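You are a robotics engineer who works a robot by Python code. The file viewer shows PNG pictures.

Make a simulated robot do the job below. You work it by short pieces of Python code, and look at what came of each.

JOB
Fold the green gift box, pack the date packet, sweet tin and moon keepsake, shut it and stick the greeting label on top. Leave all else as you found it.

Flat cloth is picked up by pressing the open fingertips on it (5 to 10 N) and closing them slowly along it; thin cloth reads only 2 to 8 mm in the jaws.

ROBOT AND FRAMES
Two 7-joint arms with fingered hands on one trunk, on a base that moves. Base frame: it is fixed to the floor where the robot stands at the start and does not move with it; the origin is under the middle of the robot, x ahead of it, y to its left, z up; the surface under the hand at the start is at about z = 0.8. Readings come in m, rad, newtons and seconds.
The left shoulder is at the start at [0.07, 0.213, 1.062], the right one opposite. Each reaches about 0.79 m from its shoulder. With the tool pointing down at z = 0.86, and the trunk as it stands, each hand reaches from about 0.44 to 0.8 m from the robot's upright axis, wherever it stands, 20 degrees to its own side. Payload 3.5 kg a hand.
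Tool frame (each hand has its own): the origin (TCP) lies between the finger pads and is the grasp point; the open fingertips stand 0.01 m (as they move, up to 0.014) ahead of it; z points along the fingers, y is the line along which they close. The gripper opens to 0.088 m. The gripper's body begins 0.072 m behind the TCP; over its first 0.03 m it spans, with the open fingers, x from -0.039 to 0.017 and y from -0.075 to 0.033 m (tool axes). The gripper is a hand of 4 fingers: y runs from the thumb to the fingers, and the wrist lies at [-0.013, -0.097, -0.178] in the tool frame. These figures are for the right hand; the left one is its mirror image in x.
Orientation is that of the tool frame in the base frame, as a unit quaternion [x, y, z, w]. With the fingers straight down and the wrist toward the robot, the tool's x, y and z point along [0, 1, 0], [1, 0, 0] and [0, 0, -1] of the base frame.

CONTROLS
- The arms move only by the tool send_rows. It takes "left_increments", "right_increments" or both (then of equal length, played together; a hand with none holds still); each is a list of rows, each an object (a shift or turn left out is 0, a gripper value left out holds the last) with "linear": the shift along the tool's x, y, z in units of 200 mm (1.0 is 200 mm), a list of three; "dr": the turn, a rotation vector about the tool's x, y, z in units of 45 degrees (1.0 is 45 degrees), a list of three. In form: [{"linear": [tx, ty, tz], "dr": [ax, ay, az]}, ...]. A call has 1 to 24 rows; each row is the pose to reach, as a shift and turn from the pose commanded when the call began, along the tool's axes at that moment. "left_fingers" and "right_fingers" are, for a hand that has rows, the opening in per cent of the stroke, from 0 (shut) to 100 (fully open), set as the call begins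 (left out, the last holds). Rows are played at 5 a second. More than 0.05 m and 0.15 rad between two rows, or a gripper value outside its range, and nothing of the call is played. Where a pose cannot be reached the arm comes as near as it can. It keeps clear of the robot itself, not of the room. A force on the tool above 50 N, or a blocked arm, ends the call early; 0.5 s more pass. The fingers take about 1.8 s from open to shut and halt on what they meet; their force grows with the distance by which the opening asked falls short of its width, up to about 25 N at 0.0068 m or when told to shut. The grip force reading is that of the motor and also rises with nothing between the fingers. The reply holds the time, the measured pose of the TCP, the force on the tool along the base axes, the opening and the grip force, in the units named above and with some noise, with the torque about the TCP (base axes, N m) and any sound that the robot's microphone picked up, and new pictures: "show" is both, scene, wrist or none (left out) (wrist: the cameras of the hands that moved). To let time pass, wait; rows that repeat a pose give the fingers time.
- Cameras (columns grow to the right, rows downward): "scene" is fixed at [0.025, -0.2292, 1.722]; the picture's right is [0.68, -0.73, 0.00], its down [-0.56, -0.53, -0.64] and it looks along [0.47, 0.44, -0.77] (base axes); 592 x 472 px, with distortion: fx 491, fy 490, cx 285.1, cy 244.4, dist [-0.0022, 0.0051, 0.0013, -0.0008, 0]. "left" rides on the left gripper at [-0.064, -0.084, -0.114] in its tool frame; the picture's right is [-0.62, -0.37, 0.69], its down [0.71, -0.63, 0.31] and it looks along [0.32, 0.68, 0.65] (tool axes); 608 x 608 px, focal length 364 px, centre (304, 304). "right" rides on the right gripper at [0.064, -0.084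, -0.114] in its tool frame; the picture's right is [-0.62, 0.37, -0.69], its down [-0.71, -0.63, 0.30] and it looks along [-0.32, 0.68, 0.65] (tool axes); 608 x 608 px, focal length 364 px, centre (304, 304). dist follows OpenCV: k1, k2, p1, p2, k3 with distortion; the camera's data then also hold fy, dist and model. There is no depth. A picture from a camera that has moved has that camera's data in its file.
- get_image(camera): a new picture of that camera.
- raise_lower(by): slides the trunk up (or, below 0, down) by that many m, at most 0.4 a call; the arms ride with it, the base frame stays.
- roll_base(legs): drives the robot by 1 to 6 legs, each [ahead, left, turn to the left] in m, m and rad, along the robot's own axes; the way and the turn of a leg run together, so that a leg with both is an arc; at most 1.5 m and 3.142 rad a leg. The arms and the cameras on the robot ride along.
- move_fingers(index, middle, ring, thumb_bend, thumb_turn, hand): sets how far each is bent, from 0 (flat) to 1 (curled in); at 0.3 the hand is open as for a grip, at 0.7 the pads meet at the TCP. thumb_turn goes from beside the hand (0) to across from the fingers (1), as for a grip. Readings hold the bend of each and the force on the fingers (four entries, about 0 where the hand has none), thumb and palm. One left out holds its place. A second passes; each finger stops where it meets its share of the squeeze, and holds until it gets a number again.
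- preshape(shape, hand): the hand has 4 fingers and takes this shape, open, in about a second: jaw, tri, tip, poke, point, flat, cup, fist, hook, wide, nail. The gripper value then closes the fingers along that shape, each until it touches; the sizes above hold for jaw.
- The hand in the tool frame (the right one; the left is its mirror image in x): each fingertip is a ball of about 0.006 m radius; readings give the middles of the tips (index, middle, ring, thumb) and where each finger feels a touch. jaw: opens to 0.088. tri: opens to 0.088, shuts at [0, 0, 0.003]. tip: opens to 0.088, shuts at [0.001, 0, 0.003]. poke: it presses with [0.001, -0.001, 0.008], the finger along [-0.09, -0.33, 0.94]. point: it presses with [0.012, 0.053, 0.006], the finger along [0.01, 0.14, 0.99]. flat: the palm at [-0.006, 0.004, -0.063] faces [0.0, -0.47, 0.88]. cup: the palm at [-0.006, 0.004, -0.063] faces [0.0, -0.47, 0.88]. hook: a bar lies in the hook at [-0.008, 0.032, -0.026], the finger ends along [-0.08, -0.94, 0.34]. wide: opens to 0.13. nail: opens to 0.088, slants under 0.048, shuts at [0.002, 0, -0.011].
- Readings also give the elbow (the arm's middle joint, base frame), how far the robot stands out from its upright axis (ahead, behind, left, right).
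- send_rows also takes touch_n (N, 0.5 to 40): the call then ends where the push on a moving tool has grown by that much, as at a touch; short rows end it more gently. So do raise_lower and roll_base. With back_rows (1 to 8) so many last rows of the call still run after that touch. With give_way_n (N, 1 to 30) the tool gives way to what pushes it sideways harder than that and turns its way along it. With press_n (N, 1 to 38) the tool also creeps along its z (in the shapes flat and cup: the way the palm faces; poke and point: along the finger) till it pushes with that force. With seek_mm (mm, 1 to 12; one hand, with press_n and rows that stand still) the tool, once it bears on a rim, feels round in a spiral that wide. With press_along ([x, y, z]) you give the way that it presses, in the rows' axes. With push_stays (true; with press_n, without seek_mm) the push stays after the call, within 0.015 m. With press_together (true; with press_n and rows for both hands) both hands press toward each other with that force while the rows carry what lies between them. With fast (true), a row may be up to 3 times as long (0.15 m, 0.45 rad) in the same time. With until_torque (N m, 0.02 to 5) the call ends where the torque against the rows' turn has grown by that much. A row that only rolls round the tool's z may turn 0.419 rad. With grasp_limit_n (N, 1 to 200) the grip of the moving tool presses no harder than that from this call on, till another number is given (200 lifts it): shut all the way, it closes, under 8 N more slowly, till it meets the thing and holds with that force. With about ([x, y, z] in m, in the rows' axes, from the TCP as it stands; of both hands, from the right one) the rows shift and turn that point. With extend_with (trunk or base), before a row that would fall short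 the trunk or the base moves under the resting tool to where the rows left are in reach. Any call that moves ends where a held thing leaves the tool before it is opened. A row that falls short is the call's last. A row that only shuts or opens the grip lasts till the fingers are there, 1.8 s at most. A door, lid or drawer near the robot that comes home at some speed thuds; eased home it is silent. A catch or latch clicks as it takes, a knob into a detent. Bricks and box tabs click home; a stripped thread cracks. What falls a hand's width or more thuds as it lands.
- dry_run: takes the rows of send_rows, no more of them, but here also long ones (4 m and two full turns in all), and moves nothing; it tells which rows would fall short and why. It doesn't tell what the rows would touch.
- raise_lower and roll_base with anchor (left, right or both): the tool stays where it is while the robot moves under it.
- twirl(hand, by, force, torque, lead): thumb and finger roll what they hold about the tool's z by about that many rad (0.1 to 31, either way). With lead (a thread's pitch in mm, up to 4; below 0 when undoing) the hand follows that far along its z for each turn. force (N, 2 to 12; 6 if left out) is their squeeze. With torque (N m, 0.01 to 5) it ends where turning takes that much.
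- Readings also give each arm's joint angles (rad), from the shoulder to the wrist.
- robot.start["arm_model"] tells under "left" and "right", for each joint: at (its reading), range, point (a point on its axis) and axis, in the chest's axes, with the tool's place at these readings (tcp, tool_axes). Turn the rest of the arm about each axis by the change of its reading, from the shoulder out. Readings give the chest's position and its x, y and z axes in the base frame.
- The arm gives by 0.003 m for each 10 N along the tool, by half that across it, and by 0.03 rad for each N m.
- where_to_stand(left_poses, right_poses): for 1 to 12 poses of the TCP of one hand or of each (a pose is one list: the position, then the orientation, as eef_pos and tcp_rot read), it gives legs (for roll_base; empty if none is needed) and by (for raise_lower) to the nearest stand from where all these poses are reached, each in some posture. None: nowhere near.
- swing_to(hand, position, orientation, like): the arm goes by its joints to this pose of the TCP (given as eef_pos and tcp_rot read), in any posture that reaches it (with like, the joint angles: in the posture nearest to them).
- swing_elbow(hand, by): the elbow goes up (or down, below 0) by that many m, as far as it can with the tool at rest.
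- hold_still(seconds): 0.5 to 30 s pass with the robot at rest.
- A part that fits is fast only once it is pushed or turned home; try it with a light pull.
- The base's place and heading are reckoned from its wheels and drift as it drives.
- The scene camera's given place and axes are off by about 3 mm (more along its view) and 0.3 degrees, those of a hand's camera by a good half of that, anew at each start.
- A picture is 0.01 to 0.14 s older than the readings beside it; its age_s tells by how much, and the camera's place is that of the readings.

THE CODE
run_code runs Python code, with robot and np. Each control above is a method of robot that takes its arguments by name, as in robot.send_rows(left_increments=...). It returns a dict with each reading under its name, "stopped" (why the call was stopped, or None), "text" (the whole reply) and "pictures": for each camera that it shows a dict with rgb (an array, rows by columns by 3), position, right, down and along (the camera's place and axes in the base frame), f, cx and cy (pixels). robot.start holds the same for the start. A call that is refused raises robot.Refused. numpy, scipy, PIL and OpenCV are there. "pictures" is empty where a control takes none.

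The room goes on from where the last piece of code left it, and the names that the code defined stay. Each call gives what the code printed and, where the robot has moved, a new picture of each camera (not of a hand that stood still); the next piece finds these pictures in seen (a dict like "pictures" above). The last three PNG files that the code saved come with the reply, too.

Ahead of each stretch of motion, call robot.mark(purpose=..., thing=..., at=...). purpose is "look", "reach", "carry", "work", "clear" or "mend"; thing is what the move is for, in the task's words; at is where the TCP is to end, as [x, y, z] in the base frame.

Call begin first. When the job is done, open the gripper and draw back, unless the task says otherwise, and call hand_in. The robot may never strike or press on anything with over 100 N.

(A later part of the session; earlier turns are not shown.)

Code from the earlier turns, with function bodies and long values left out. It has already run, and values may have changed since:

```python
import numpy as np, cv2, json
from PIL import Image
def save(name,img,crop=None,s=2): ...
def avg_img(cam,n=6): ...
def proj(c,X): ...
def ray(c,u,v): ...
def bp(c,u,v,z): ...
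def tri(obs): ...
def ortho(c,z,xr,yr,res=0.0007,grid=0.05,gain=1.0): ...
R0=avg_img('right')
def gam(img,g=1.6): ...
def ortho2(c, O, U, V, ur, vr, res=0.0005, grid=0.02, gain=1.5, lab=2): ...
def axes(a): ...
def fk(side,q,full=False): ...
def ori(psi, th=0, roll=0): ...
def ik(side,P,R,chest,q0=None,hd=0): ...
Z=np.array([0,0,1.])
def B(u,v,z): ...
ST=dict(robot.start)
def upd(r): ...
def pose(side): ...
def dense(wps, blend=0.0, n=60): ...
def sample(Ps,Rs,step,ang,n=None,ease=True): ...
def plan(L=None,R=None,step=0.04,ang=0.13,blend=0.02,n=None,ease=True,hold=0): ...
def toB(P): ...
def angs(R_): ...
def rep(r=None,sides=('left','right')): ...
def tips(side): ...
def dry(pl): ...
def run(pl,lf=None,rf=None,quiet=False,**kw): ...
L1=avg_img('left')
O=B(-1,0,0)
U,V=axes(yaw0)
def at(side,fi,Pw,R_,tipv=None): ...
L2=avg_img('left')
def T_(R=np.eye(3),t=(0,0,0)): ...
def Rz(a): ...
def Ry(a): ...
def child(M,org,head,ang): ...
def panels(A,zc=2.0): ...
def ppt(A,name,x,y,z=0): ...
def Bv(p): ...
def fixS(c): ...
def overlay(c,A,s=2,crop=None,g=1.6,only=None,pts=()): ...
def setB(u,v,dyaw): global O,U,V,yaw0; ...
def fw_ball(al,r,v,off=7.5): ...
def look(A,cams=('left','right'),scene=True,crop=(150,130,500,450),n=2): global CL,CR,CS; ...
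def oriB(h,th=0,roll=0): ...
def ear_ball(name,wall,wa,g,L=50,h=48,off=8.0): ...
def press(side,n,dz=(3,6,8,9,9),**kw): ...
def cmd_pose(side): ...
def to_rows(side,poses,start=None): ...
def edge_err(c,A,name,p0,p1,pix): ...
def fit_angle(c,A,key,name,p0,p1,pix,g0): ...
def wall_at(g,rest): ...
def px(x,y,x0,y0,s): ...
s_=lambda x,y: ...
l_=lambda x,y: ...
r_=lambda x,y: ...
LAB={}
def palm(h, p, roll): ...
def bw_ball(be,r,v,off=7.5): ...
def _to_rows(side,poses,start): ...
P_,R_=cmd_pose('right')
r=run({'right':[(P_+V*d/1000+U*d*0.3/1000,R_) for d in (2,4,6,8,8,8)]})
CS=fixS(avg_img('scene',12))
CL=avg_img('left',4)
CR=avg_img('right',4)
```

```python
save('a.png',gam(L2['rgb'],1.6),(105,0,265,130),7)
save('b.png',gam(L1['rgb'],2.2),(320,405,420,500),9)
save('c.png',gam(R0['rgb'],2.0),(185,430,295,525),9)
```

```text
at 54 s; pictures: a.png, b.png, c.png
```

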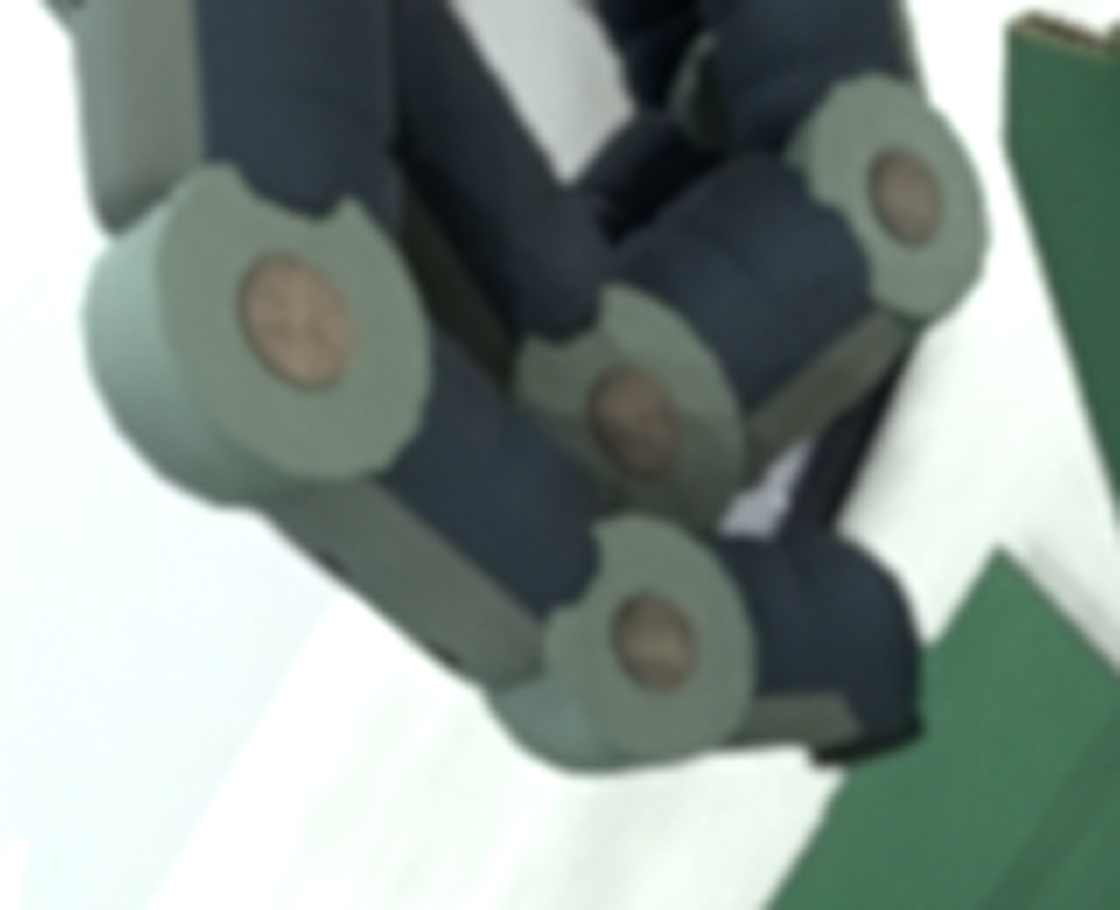

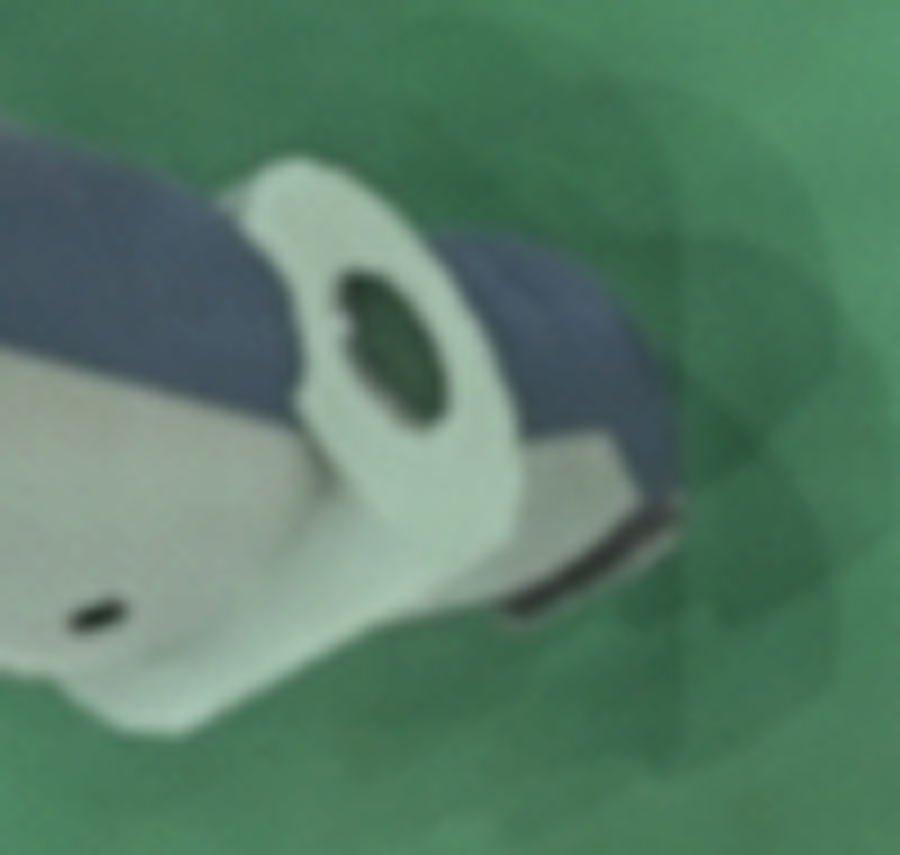

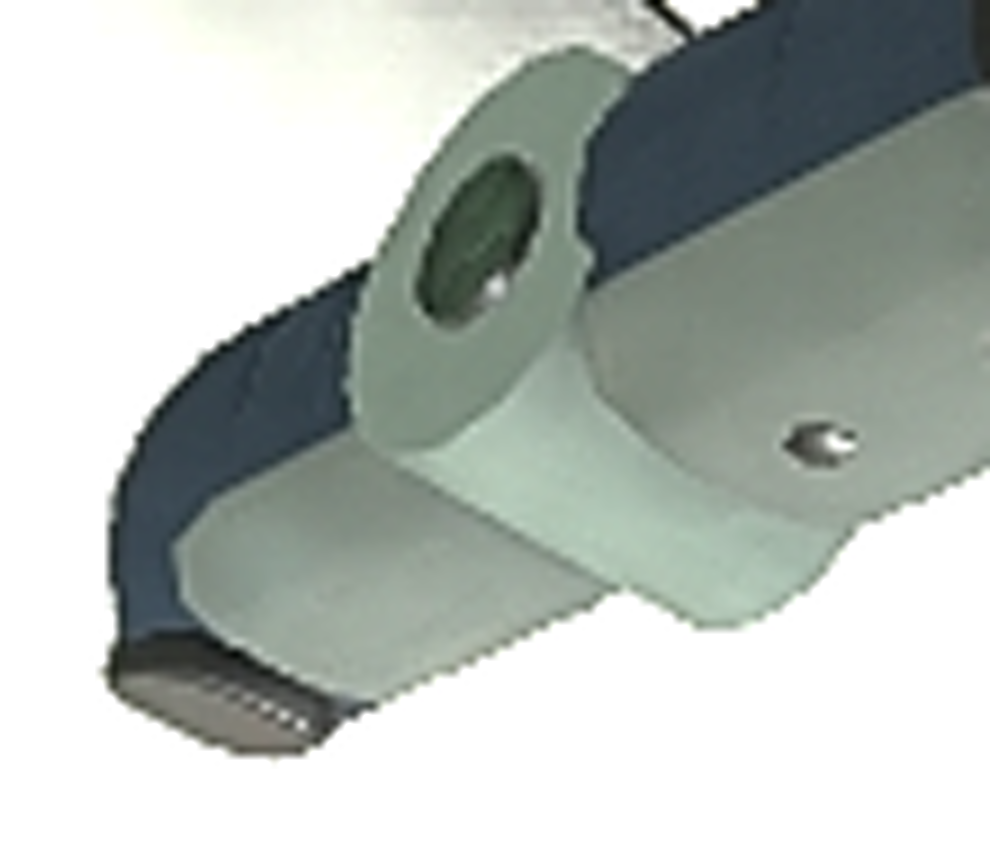

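```python
robot.mark(purpose='mend',thing='green gift box back wall',at=(pose('right')[0]+Z*0.008-V*0.016).tolist())
P_,R_=pose('right')
r=run(plan(R=[(P_+Z*0.006-V*0.004,R_),(P_+Z*0.008-V*0.016-U*0.008,R_)],step=0.012,blend=0.004))
r=upd(robot.preshape(shape='flat',hand='right')); T=np.array(ST['right_fingertips']); print(T,ST['right_bend'])
for h,p,ro in ((48,20,12),(48,20,16),(48,22,18),(55,22,16)):
    R_=palm(h,p,ro); d=(T-T[2])@R_.T; print(h,p,ro,np.round(np.c_[d@U,d@V,d[:,2]]*1000,1).tolist())
    P_=at('right',2,B(98,-196,7),R_)[0]
    for n,t in (('cam',[0.064,-0.084,-0.114]),('ring',[-0.013,-0.066,-0.13]),('thumb mc',[0.025,-0.005,-0.07]),('knuckle',[-0.03,0.024,-0.066])): print('   ',n,np.round(toB(P_+R_@t)),end='')
    print()
print({k:np.round(toB(v)).tolist() for k,v in LAB.items()})
```

```text
t=55.4 stopped: None
   | right joints allow a turn about the tool's z of: [0.873, -2.269]
  right B [ 118.1 -196.1  101.8] ang [-108.1  -85.5    2.2] F [0.8, 0.0, 0.1] open 0.0304 ff [0.1, 0.0, 0.0, 0.1, 0.1, 0.0] q [ 1.23  0.55  1.77  1.25  0.66 -0.29  0.96]
[[ 0.01    0.0812 -0.0217]
 [-0.0084  0.084  -0.0109]
 [-0.0266  0.0797 -0.0168]
 [ 0.0338  0.0468 -0.0389]] [0.0, 0.03, 0.01, 0.32, 0.01]
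48 20 12 [[26.3, -25.6, 4.2], [18.7, -5.7, 1.5], [0.0, 0.0, 0.0], [23.6, -58.7, 34.9]]
    cam [  60. -352.  144.]    ring [  -2. -315.  107.]    thumb mc [  80. -282.   78.]    knuckle [  50. -241.   42.]
48 20 16 [[26.6, -24.8, 6.6], [18.7, -5.1, 2.7], [0.0, 0.0, 0.0], [23.2, -56.5, 38.6]]
    cam [  56. -346.  149.]    ring [  -4. -313.  107.]    thumb mc [  79. -279.   81.]    knuckle [  49. -241.   41.]
48 22 18 [[26.9, -24.1, 7.7], [18.8, -4.8, 2.9], [0.0, 0.0, 0.0], [23.8, -54.3, 41.3]]
    cam [  58. -340.  156.]    ring [  -3. -309.  113.]    thumb mc [  80. -276.   85.]    knuckle [  50. -240.   43.]
55 22 16 [[29.6, -21.2, 6.6], [19.3, -2.7, 2.4], [0.0, 0.0, 0.0], [30.7, -52.1, 39.5]]
    cam [  78. -346.  154.]    ring [  13. -322.  113.]    thumb mc [  90. -278.   83.]    knuckle [  56. -245.   44.]
{'lab_far_left': [197.0, -317.0, 75.0], 'lab_near_left': [83.0, -299.0, 73.0], 'lab_near_right': [71.0, -376.0, 74.0], 'top_far_left': [225.0, -299.0, 73.0], 'bot_near_left': [120.0, -283.0, 2.0], 'bot_near_right': [102.0, -402.0, 0.0], 'top_far_right': [209.0, -418.0, 72.0]}
at 56 s; pictures: scene, right
```

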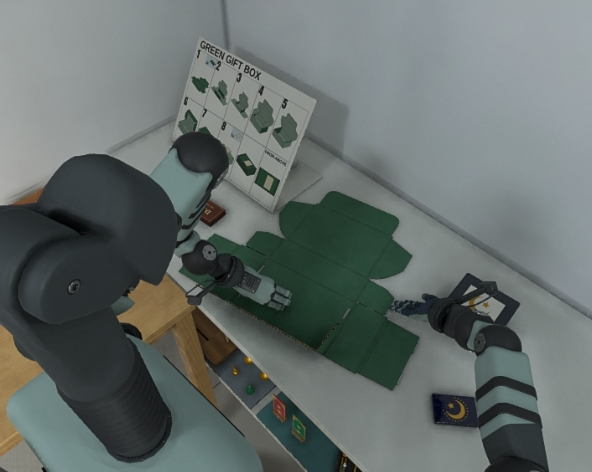

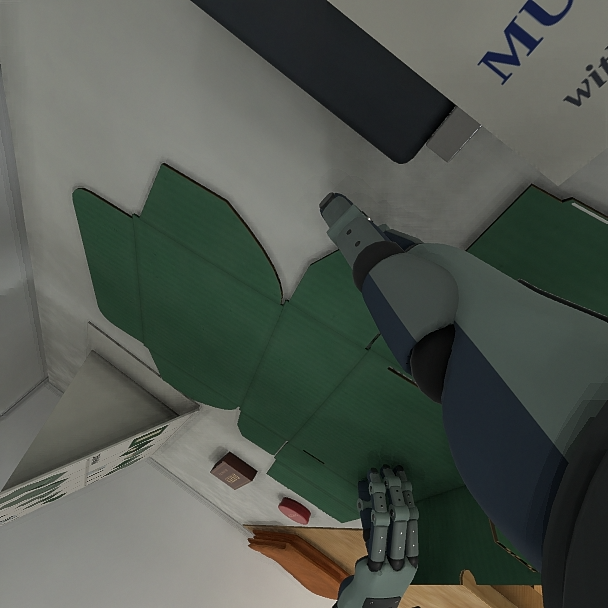

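```python
DT=np.array([0,np.sin(np.radians(52.5)),np.cos(np.radians(52.5))]); NT=np.array([0,-DT[2],DT[1]])
TF=np.array([[0.01,0.0812,-0.0217],[-0.008,0.088,-0.0145],[-0.0267,0.0815,-0.0204],[0.0338,0.0468,-0.0389]])
Rs_=palm(40,22,13); d=(TF-TF[2])@Rs_.T; print(np.round(np.c_[d@U,d@V,d[:,2]]*1000,1).tolist())
def rg(P_,R_): return at('right',2,P_,R_,TF[2])
P_=rg(B(94,-197,7),Rs_)[0]
for n,t in (('cam',[0.064,-0.084,-0.114]),('ring',[-0.013,-0.066,-0.13]),('thumb mc',[0.025,-0.005,-0.07]),('knuckle',[-0.03,0.024,-0.066])): print('   ',n,np.round(toB(P_+Rs_@t)),end='')
q,e,er,pts=ik('right',P_,Rs_,np.array(ST['chest position']),np.array(ST['right_joint angles'])); print(q,e,np.round([toB(p) for p in pts[3:]]))
w=[rg(B(88,-203,18),palm(45,38,10)),rg(B(92,-199,12),Rs_)]
print(dry({'right':w+[rg(B(94,-197,5),Rs_),rg(B(135,-100,7),Rs_)]}).split('\n')[0])
```

```text
[[24.5, -26.4, 7.3], [19.2, -7.4, 1.3], [0.0, 0.0, 0.0], [15.1, -62.4, 33.0]]
    cam [  27. -361.  120.]    ring [ -27. -315.   81.]    thumb mc [  61. -286.   67.]    knuckle [  39. -239.   33.][ 0.7701  0.6866  1.9085  1.4835 -0.0071 -0.2133  0.7437] 5.401849782534943e-07 [[-315. -490.  171.]
 [-126. -393.  101.]
 [ -67. -355.   84.]
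 [ -27. -317.   78.]]
every row is in reach
at 56 s; pictures: scene
```

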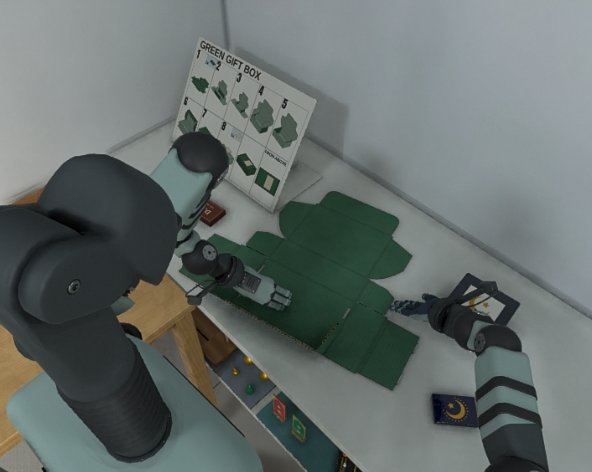

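```python
robot.mark(purpose='mend',thing='green gift box back wall',at=P_.tolist())
r=run(plan(R=w+[rg(B(93,-198,10),Rs_)],step=0.02,ang=0.1,blend=0.01)); print(np.round([toB(t) for t in tips('right')],1),ST['right_fingertips'],ST['right_elbow'])
P_,R_=pose('right'); dz=toB(tips('right')[2])[2]-4.5
r=run({'right':[(P_-Z*dz*f/1000,R_) for f in (0.4,0.7,1,1,1)]}); print(np.round([toB(t) for t in tips('right')],1),ST['right_fingertips'],ST['right_touch'])
```

```text
t=58.2 stopped: None
   | right joints allow a turn about the tool's z of: [1.396, -1.571]
  right B [  84.  -219.1   94.1] ang [-124.3  -57.6   12.2] F [0.8, -0.2, -0.1] open 0.0 ff [0.1, 0.1, 0.0, 0.0, 0.0, 0.0] q [ 0.78  0.7   1.88  1.5  -0.03 -0.21  0.76]
[[ 118.7 -222.4   17. ]
 [ 112.9 -201.8   13. ]
 [  94.6 -193.    13.9]
 [ 109.4 -258.5   42.6]] [[0.01, 0.0812, -0.0217], [-0.009, 0.0864, -0.0126], [-0.0276, 0.0788, -0.0158], [0.0338, 0.0468, -0.0389]] [0.248, -0.3838, 0.9744]
t=59.7 stopped: None
   | right joints allow a turn about the tool's z of: [1.222, -1.571]
  right B [  83.7 -220.3   87. ] ang [-124.5  -57.3   12.2] F [-1.5, -0.7, 5.2] open 0.0 ff [0.0, 3.1, 2.3, 0.0, 0.0, 0.0] q [ 0.78  0.69  1.87  1.47 -0.05 -0.24  0.75]
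[[ 118.7 -223.2   10. ]
 [ 112.9 -202.6    6.1]
 [  94.5 -194.6    5.2]
 [ 109.3 -259.4   35.4]] [[0.01, 0.0812, -0.0217], [-0.009, 0.0864, -0.0126], [-0.0275, 0.0801, -0.0173], [0.0338, 0.0468, -0.0389]] [None, [-0.0114, 0.0933, -0.0136], [-0.0313, 0.0863, -0.0165], None]
at 60 s; pictures: scene, right
```

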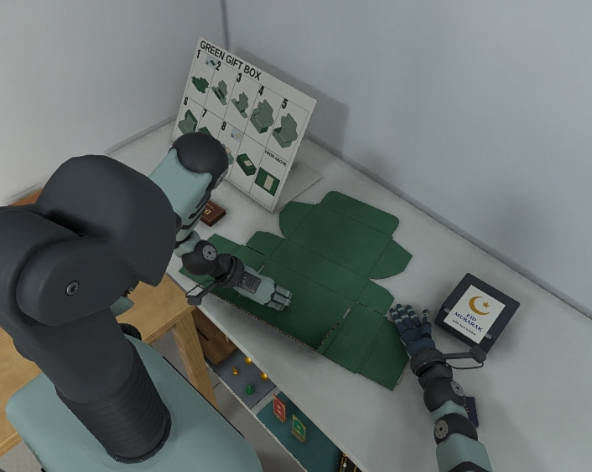

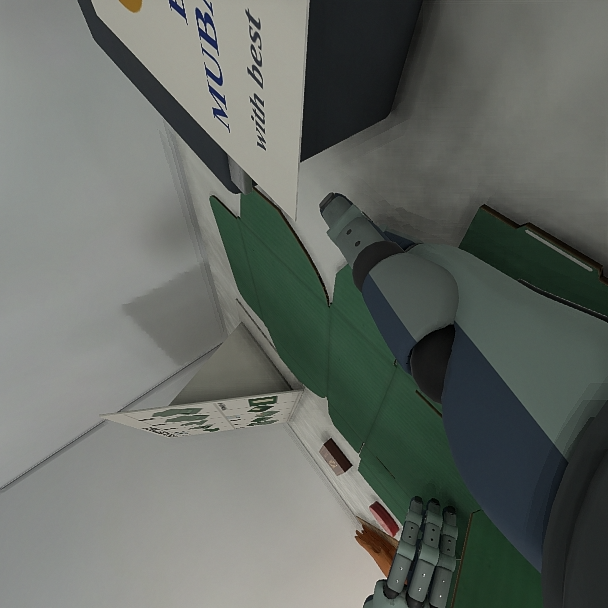

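```python
def touch(side):
    P_,R_=pose(side); return [None if t is None else np.round(toB(P_+R_@np.array(t)),1).tolist() for t in ST[side+'_touch']]
print(touch('right'))
P_,R_=cmd_pose('right')
robot.mark(purpose='work',thing='green gift box back wall',at=(P_+V*0.011+U*0.006).tolist())
r=run({'right':[(P_+V*d/1000+U*d*0.55/1000+Z*0.0005,R_) for d in (2,4,6,8,10,11,11,11)]})
rep(sides=('left',)); print(np.round([toB(t) for t in tips('right')],1),touch('right')); print(ST['right_fingertips'],ST['right_bend'])
CS=fixS(avg_img('scene',8)); Image.fromarray(overlay(CS,dict(f=64,efr=78),14,(365,280,435,340),1.8,pts=tips('right'))).save('b.png')
```

```text
[None, [114.1, -200.1, -0.7], [95.3, -190.0, -0.4], None]
t=61.8 stopped: None
   | right joints allow a turn about the tool's z of: [1.222, -1.571]
  right B [  90.1 -212.1   89.5] ang [-124.4  -57.6   12.8] F [-2.6, -7.6, 9.5] open 0.0 ff [0.0, 3.8, 9.9, 0.0, 0.0, 0.0] q [ 0.8   0.66  1.87  1.46 -0.04 -0.21  0.74]
  left B [-23.   48.3  13.7] ang [-77.9   1.9  29.9] F [-2.6, 6.2, 23.2] open 0.0613 ff [17.9, 0.0, 0.0, 0.0, 5.9, 0.1] q [ 1.95  0.09 -0.48  2.1  -1.23  0.4  -2.08]
[[ 125.1 -216.1   12.6]
 [ 119.1 -197.     6. ]
 [ 102.4 -190.     7. ]
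 [ 115.6 -251.9   38.5]] [None, [119.9, -192.0, -0.8], [102.8, -184.0, 0.8], None]
[[0.01, 0.0812, -0.0217], [-0.0088, 0.088, -0.0149], [-0.0249, 0.0805, -0.0184], [0.0338, 0.0468, -0.0389]] [0.0, 0.01, 0.0, 0.32, 0.01]
at 62 s; pictures: scene, right, b.png
```

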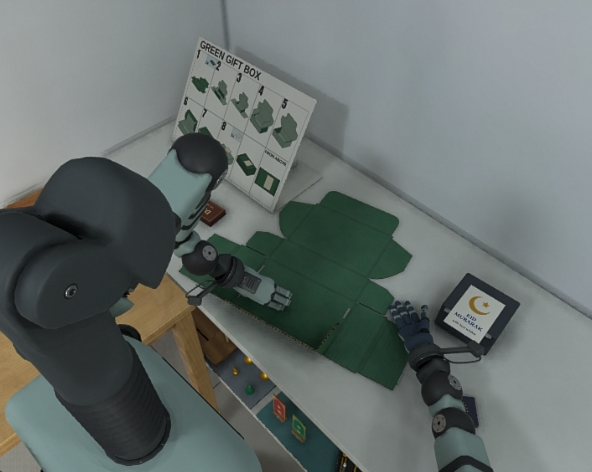

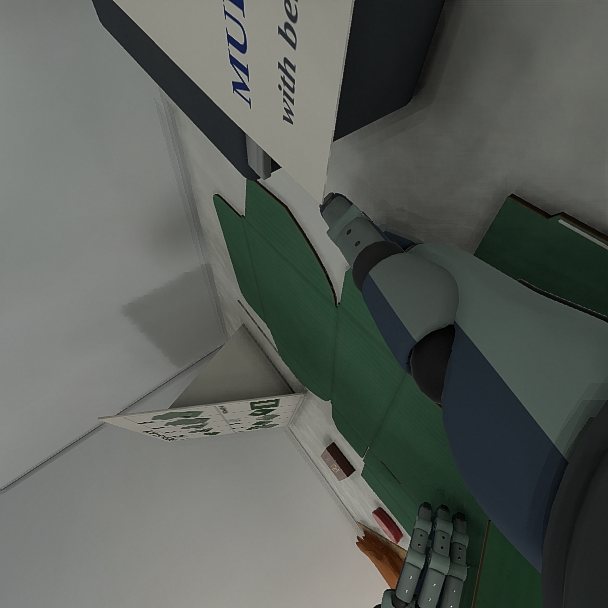

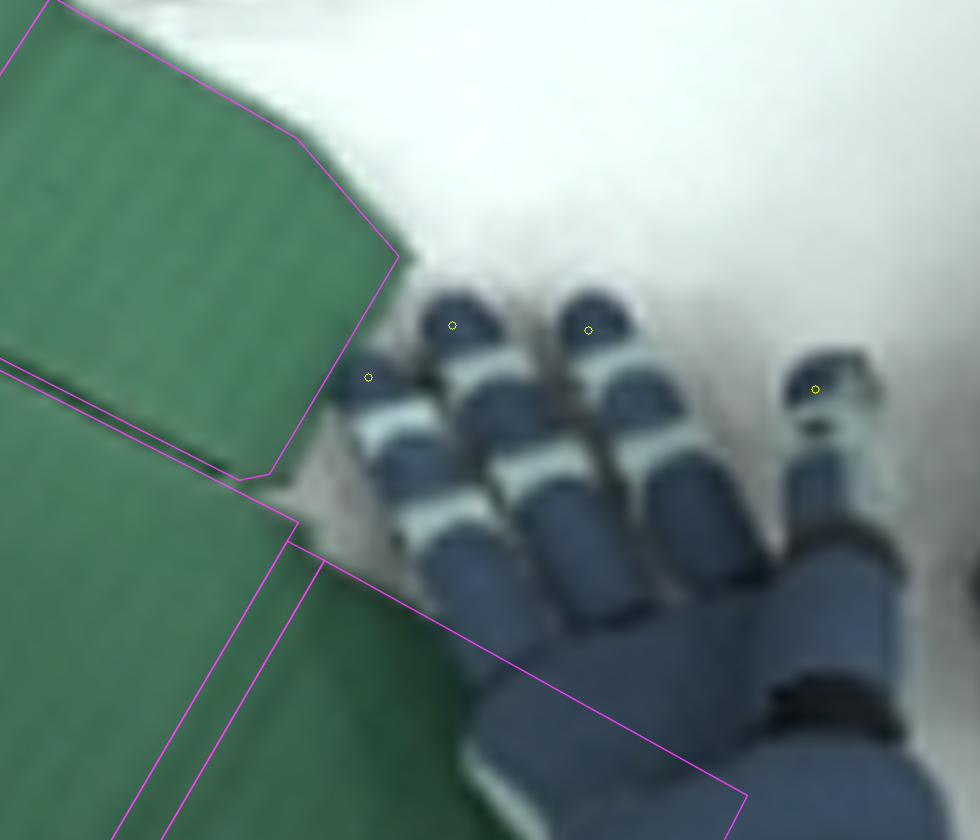

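```python
P_,R_=cmd_pose('right'); print(toB(P_))
def arc_in(z): return 69.5-np.sqrt(69.5**2-max(z-4,0)**2)
r=run({'right':[(P_+V*arc_in(z)/1000+Z*z/1000,R_) for z in (1.5,3,5,7,9,12,15,18,21,24,24,24)]})
rep(sides=('left',)); print(np.round([toB(t) for t in tips('right')],1),touch('right')); print(ST['right_fingertips'],ST['right_bend'])
CS=fixS(avg_img('scene',8)); Image.fromarray(overlay(CS,dict(f=64,efr=78),14,(365,275,435,335),1.8,pts=tips('right'))).save('b.png')
```

```text
[  90.8547 -210.7885   88.2434]
t=64.7 stopped: None
   | right joints allow a turn about the tool's z of: [1.396, -1.745]
  right B [  89.9 -210.4  107.8] ang [-124.4  -58.2   12.7] F [0.7, -3.3, 0.8] open 0.0 ff [0.0, 0.0, 4.7, 0.0, 0.1, 0.1] q [ 0.83  0.69  1.87  1.53 -0.01 -0.15  0.77]
  left B [-22.9  48.5  13.5] ang [-77.6   1.9  29.7] F [-3.1, 6.2, 25.0] open 0.0603 ff [17.6, 0.0, 0.0, 0.0, 7.5, 0.0] q [ 1.95  0.09 -0.48  2.11 -1.23  0.4  -2.09]
[[ 124.3 -215.    30.6]
 [ 117.8 -195.9   22.5]
 [  97.8 -189.9   19.8]
 [ 114.9 -250.7   56.8]] [None, None, [99.5, -185.6, 13.3], None]
[[0.01, 0.0812, -0.0217], [-0.0094, 0.089, -0.0158], [-0.028, 0.083, -0.0237], [0.0338, 0.0468, -0.0389]] [0.0, 0.0, 0.0, 0.32, 0.01]
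at 65 s; pictures: scene, right, b.png
```

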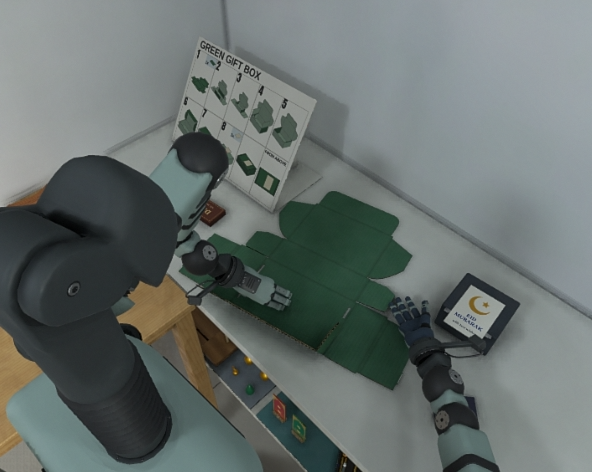

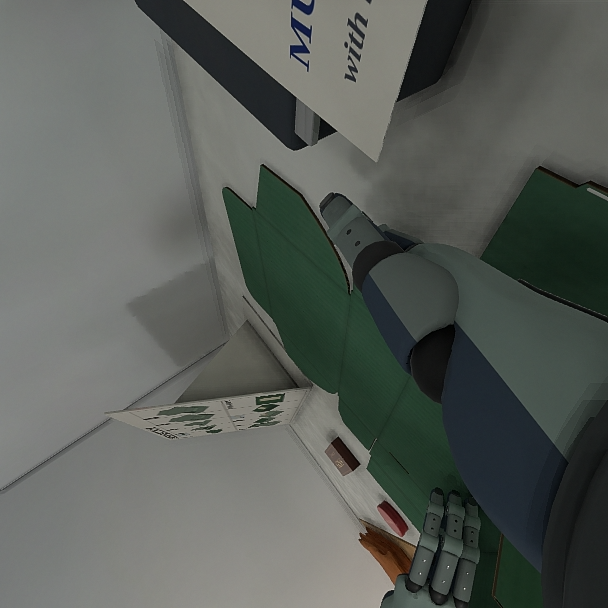

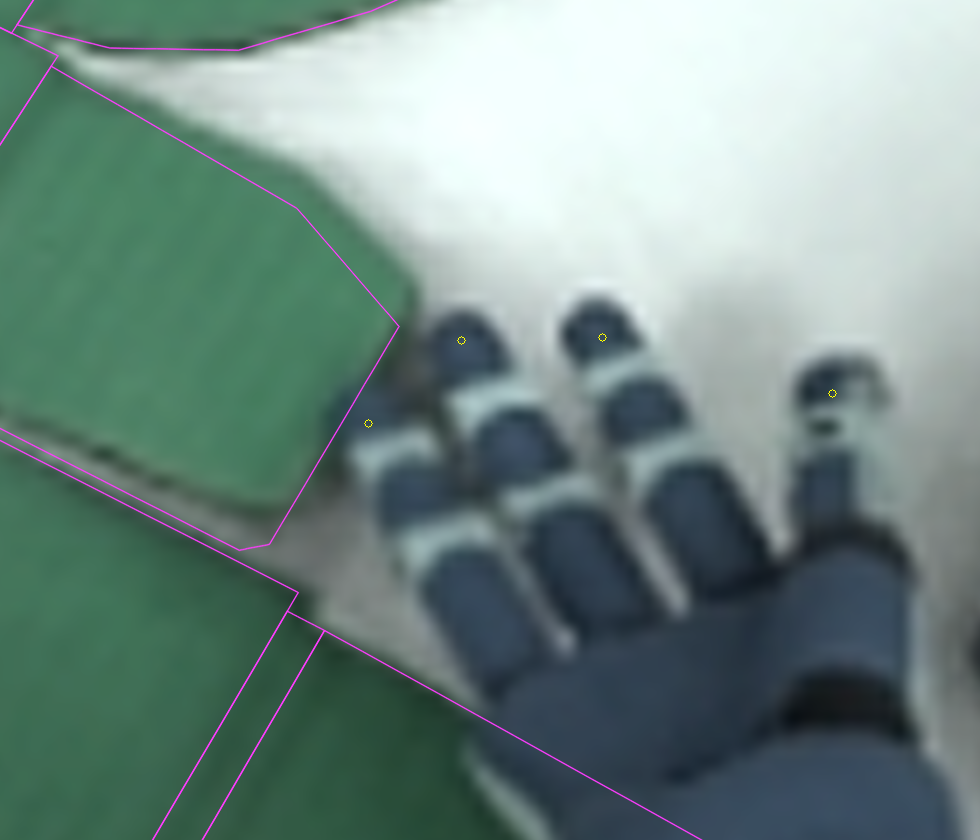

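```python
P_,R_=cmd_pose('right'); c0=69.5-np.sqrt(69.5**2-12.5**2)
up=[(P_+V*(69.5-np.sqrt(69.5**2-(12.5+dz)**2)-c0+0.7)/1000+Z*dz/1000,R_) for dz in (3,7,11,15,19,22)]
R2_=palm(44,22,19)
TR=np.array([-0.027,0.0815,-0.0204])
dn=[at('right',2,B(98,-190,43),R_,TR),at('right',2,B(98,-197,38),palm(41,22,14),TR),at('right',2,B(98,-199,24),palm(42,22,16),TR),at('right',2,B(98,-198,11),palm(43,22,18),TR),
    at('right',2,B(99,-194,7),R2_,TR),at('right',2,B(101,-187,7),R2_,TR),at('right',2,B(103,-181,7),R2_,TR),at('right',2,B(103,-181,7),R2_,TR)]
for p in up+dn: print(np.round(toB(p[0]+p[1]@TR),1),np.round(toB(p[0]+p[1]@np.array(ST['right_fingertips'][1])),1))
r=run({'right':up+dn})
print(np.round([toB(t) for t in tips('right')],1),touch('right')); print(ST['right_fingertips'],ST['right_bend'])
CS=fixS(avg_img('scene',8)); Image.fromarray(overlay(CS,dict(f=64,efr=78),14,(365,275,435,335),1.8,pts=tips('right'))).save('b.png')
CL=avg_img('left',2); Image.fromarray(overlay(CL,dict(f=62,efr=76),1.6)).save('a.png')
```

```text
[  99.7 -186.6   25.8] [ 117.9 -193.9   25.5]
[  99.7 -185.6   29.8] [ 117.9 -192.9   29.5]
[  99.7 -184.3   33.8] [ 117.9 -191.6   33.5]
[  99.7 -182.7   37.8] [ 117.9 -190.    37.5]
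[  99.7 -180.8   41.8] [ 117.9 -188.1   41.5]
[  99.7 -179.2   44.8] [ 117.9 -186.5   44.5]
[  98. -190.   43.] [ 116.3 -197.3   42.7]
[  98. -197.   38.] [ 116.4 -203.9   37.8]
[  98. -199.   24.] [ 116.6 -205.3   24.4]
[  98. -198.   11.] [ 116.8 -203.7   12. ]
[  99. -194.    7.] [ 117.9 -199.3    8.2]
[ 101. -187.    7.] [ 119.9 -192.3    8.2]
[ 103. -181.    7.] [ 121.9 -186.3    8.2]
[ 103. -181.    7.] [ 121.9 -186.3    8.2]
t=68.2 stopped: None
   | right joints allow a turn about the tool's z of: [1.222, -1.571]
  right B [  90.4 -201.8   93.4] ang [-118.5  -56.4   17.6] F [-1.2, -7.7, 2.4] open 0.0 ff [0.0, 0.0, 8.2, 0.0, 0.0, 0.1] q [ 0.86  0.64  1.84  1.4   0.03 -0.3   0.67]
[[ 130.  -207.3   18.8]
 [ 122.4 -190.8    8.7]
 [ 106.4 -188.     6.9]
 [ 122.6 -242.1   46.6]] [None, None, [108.1, -183.3, 1.7], None]
[[0.01, 0.0812, -0.0217], [-0.0085, 0.0892, -0.0169], [-0.0226, 0.0831, -0.0225], [0.0338, 0.0468, -0.0389]] [0.0, 0.0, 0.0, 0.32, 0.01]
at 68 s; pictures: scene, right, b.png, a.png
```

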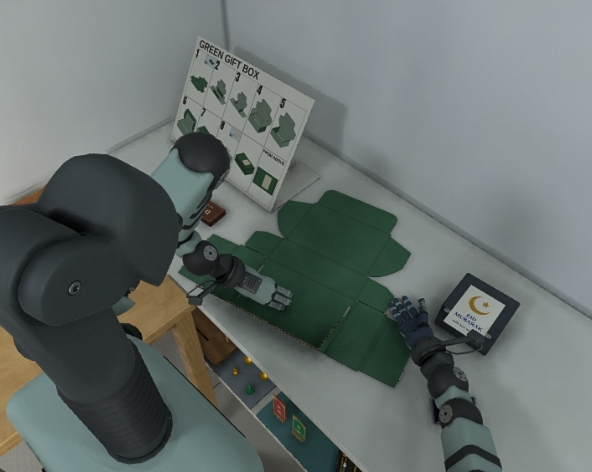

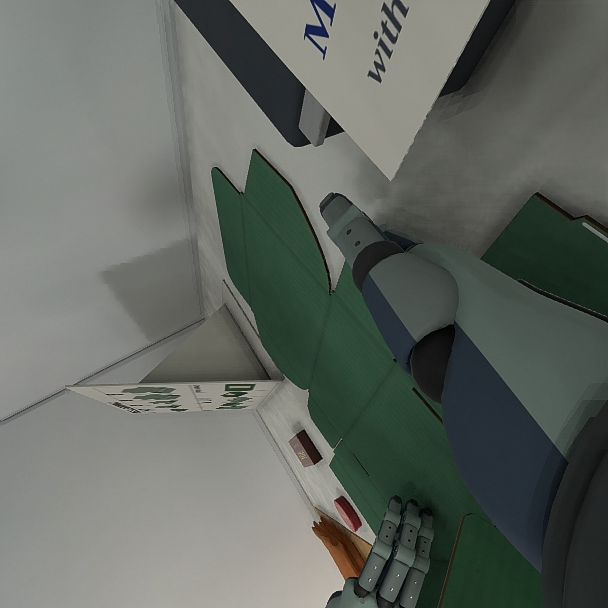

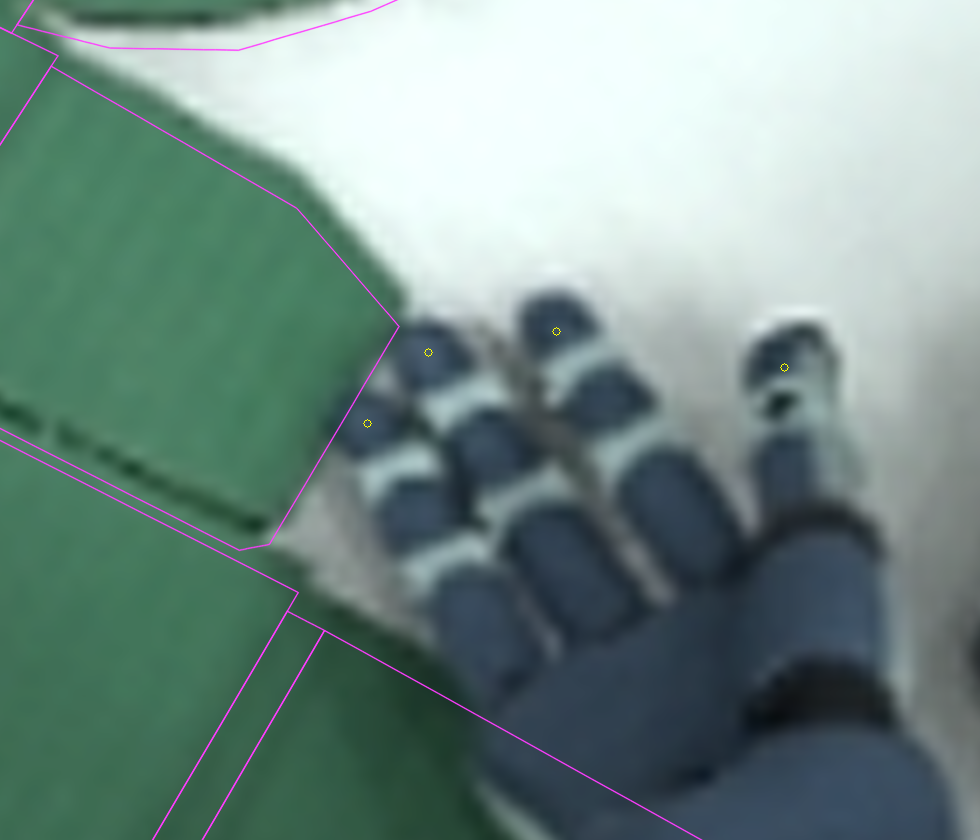

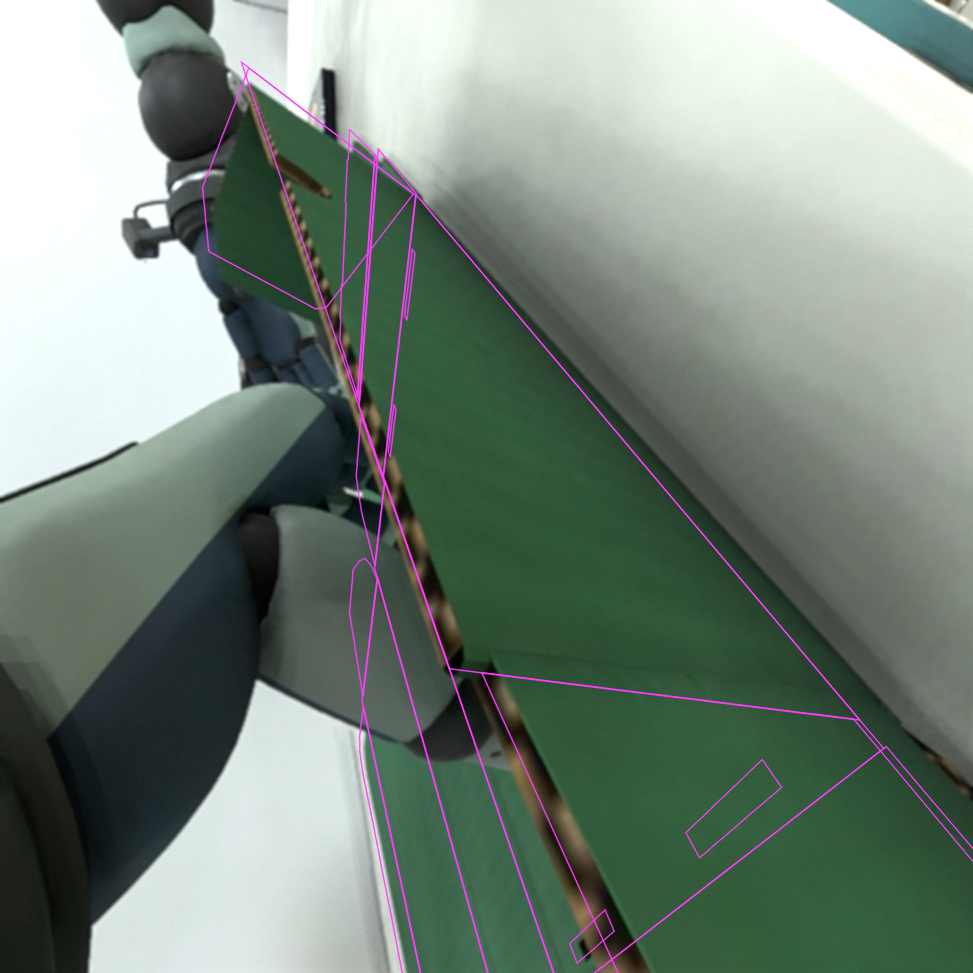

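```python
P_,R_=cmd_pose('right'); print(toB(P_))
robot.mark(purpose='mend',thing='green gift box back wall',at=(P_-V*0.003).tolist())
r=run({'right':[(P_+V*dv/1000+Z*dz/1000-U*du/1000,R_) for dv,dz,du in ((-4,0,1),(-8,-1.5,2),(-9,-3,3),(-7,-3,3),(-5,-3,3),(-3.5,-3,3),(-3.5,-3,3),(-3.5,-3,3))]})
print(np.round([toB(t) for t in tips('right')],1),touch('right')); print(ST['right_fingertips'])
CS=fixS(avg_img('scene',8)); Image.fromarray(ortho2(CS,O+[0,0,0.003],U,V,(-0.1,0.40),(-0.30,0.3),0.0005,grid=0.02)).save('b.png')
```

```text
[  91.2031 -200.0124   93.4355]
t=70.1 stopped: None
   | right joints allow a turn about the tool's z of: [1.222, -1.571]
  right B [  88.4 -205.8   91.1] ang [-118.9  -55.7   18.3] F [3.3, -8.3, 3.1] open 0.0 ff [0.0, 0.0, 9.0, 0.0, 0.0, 0.0] q [ 0.85  0.65  1.83  1.4   0.01 -0.31  0.66]
[[ 128.9 -211.6   17. ]
 [ 122.7 -194.2    7.2]
 [ 102.6 -187.9    5.9]
 [ 120.9 -246.3   44.8]] [None, None, [104.0, -183.8, 1.0], None]
[[0.01, 0.0812, -0.0217], [-0.0081, 0.0897, -0.0155], [-0.027, 0.0816, -0.0199], [0.0338, 0.0468, -0.0389]]
at 70 s; pictures: scene, right, b.png
```

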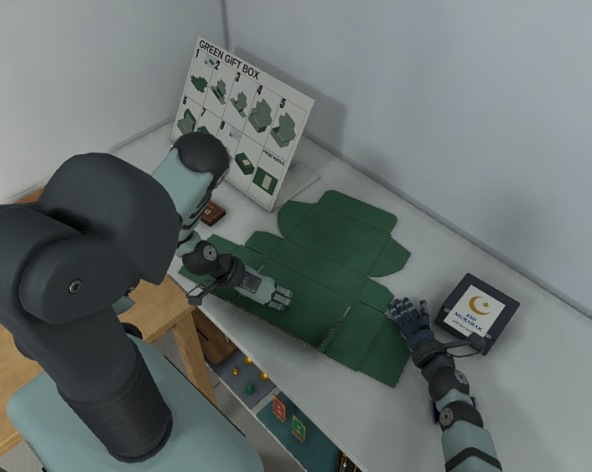

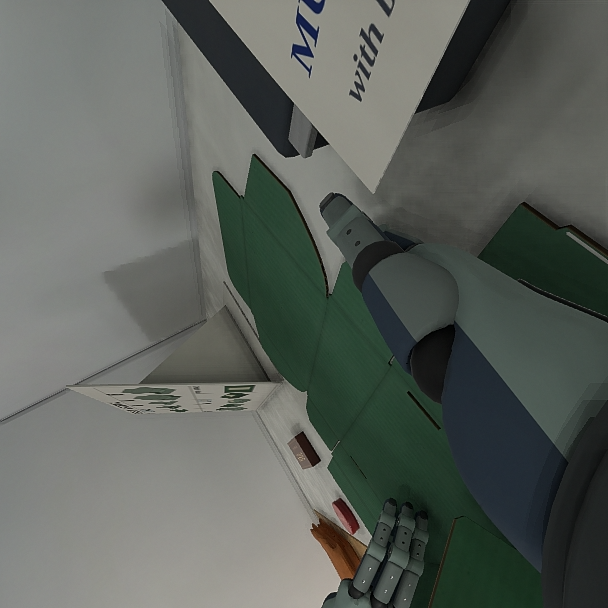

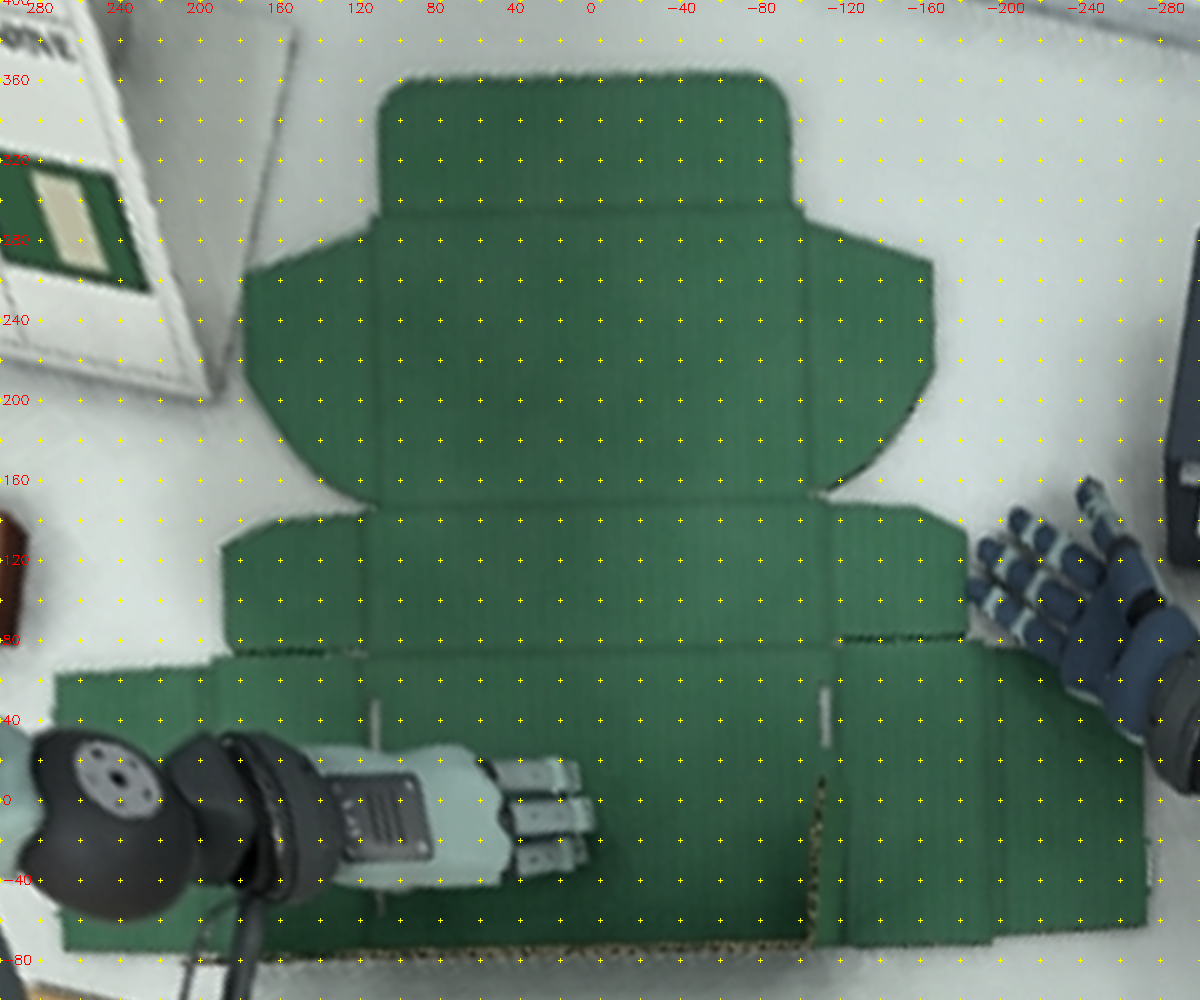

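```python
setB(0,1.0,1.0)
def ear_lift(g0,g1,n,R=70.0,N=4.0,hold=1):
    P_,R_=cmd_pose('right'); f=lambda g:(V*R*(1-np.cos(np.radians(g)))+Z*R*np.sin(np.radians(g)))/1000
    gm=np.radians((g0+g1)/2); gs=list(np.linspace(g0,g1,n+1)[1:])+[g1]*hold
    r=run({'right':[(P_+f(g)-f(g0),R_) for g in gs]},press_n=N,press_along=(R_.T@(V*np.cos(gm)-Z*np.sin(gm))).tolist())
    print(np.round([toB(t) for t in tips('right')],1),touch('right'))
robot.mark(purpose='work',thing='green gift box back ear',at=(pose('right')[0]+V*0.033+Z*0.059).tolist())
ear_lift(0,30,10)
CS=fixS(avg_img('scene',6)); Image.fromarray(overlay(CS,dict(f=64,efr=78,ebr=28),12,(350,260,435,335),1.8,pts=tips('right'))).save('b.png')
```

```text
O [0.4668 0.1594 0.8   ] yaw 11.4
t=72.8 stopped: None
   | right joints allow a turn about the tool's z of: [1.396, -1.745]
  right B [  83.9 -200.8  126.3] ang [-118.3  -55.9   17.5] F [-0.8, -3.9, 1.3] open 0.0 ff [0.0, 0.0, 3.5, 0.0, 0.1, 0.0] q [ 0.9   0.69  1.85  1.51  0.05 -0.25  0.72]
[[ 123.8 -206.    51.8]
 [ 117.6 -188.4   42.2]
 [  96.6 -181.1   43. ]
 [ 115.8 -241.    79.3]] [None, None, [97.4, -176.8, 37.2], None]
at 73 s; pictures: scene, right, b.png
```

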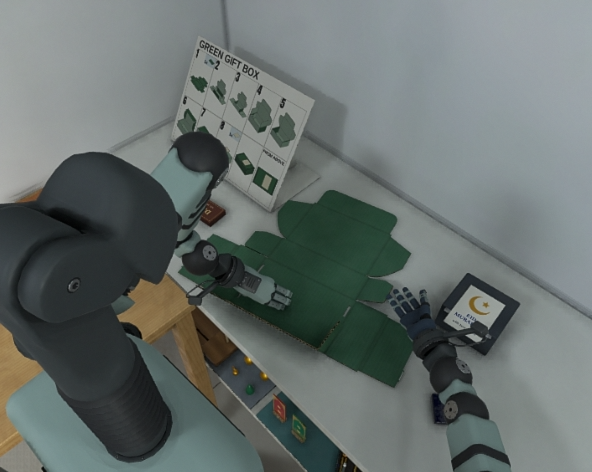

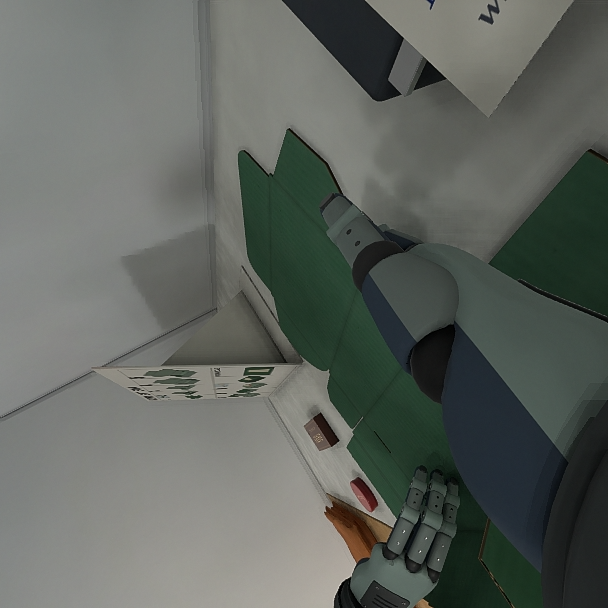

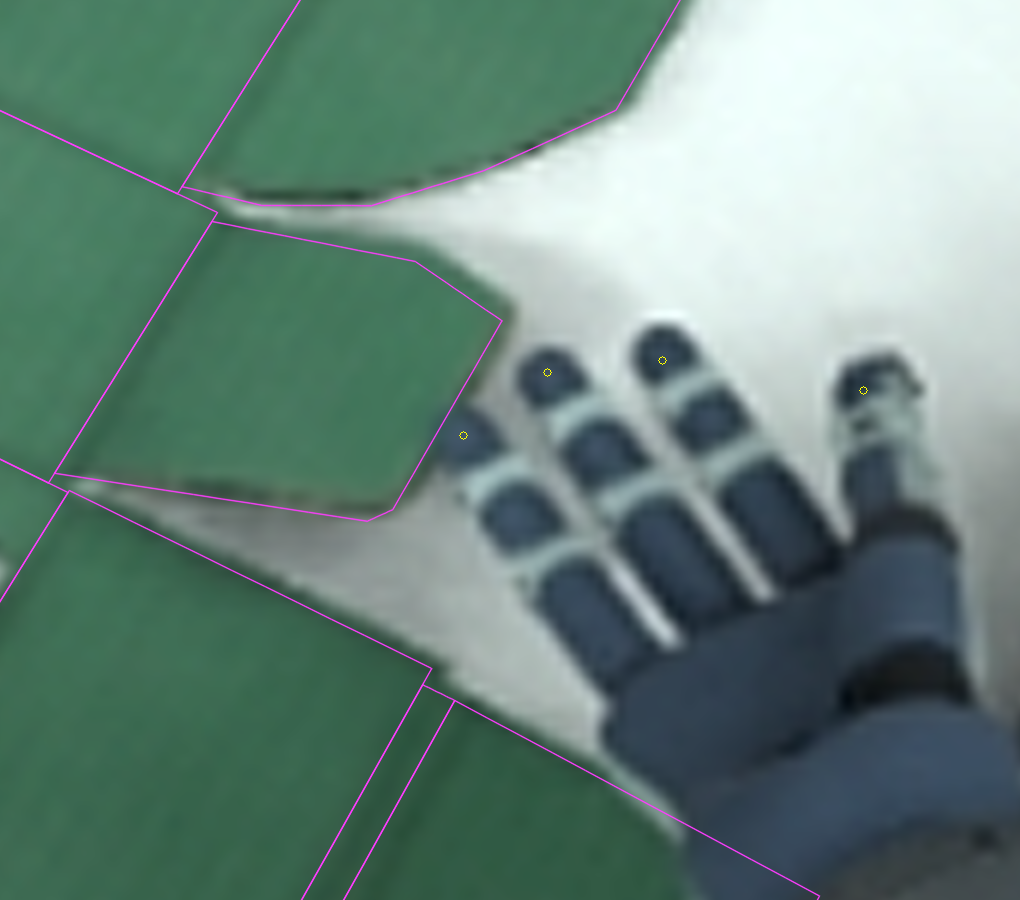

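```python
ear_lift(30,60,9,R=71,hold=3)
CS=fixS(avg_img('scene',3)); Image.fromarray(overlay(CS,dict(f=64,efr=78,ebr=60),10,(345,250,435,335),1.8,pts=tips('right'))).save('a.png')
R3_=palm(50,22,10)
w=[rg(B(97,-165,68),pose('right')[1]),rg(B(97,-188,48),palm(46,22,15)),rg(B(98,-197,22),palm(48,22,12)),rg(B(99,-196,9),R3_)]
r=run(plan(R=w,step=0.018,blend=0.006))
print(np.round([toB(t) for t in tips('right')],1),touch('right'))
CS=fixS(avg_img('scene',6)); Image.fromarray(overlay(CS,dict(f=64,efr=78,ebr=10),12,(350,260,435,335),1.8,pts=tips('right'))).save('b.png')
```

```text
t=76.3 stopped: None
   | right joints allow a turn about the tool's z of: [1.571, -1.745]
  right B [  83.3 -167.5  148.1] ang [-118.3  -55.8   17. ] F [0.5, 0.0, 0.9] open 0.0 ff [0.0, 0.0, 0.0, 0.0, 0.1, 0.0] q [ 0.92  0.65  1.84  1.57  0.05 -0.14  0.74]
[[ 123.  -171.8   73.5]
 [ 116.8 -154.2   64.1]
 [  96.4 -147.4   62.7]
 [ 115.2 -207.2  100.6]] [None, None, [96.5, -142.6, 59.2], None]
t=78.3 stopped: None
   | right joints allow a turn about the tool's z of: [0.873, -1.571]
  right B [  97.5 -222.9   92. ] ang [-115.2  -58.1    9.3] F [0.5, 0.6, -0.5] open 0.0 ff [0.1, 0.1, 0.0, 0.1, 0.0, 0.1] q [ 0.9   0.63  1.82  1.27  0.07 -0.49  0.82]
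[[ 129.5 -218.4   13.7]
 [ 121.4 -200.4    6.7]
 [ 100.7 -194.7    7.9]
 [ 126.4 -256.3   38.2]] [None, None, [100.2, -189.6, 5.0], None]
at 78 s; pictures: scene, right, a.png, b.png
```

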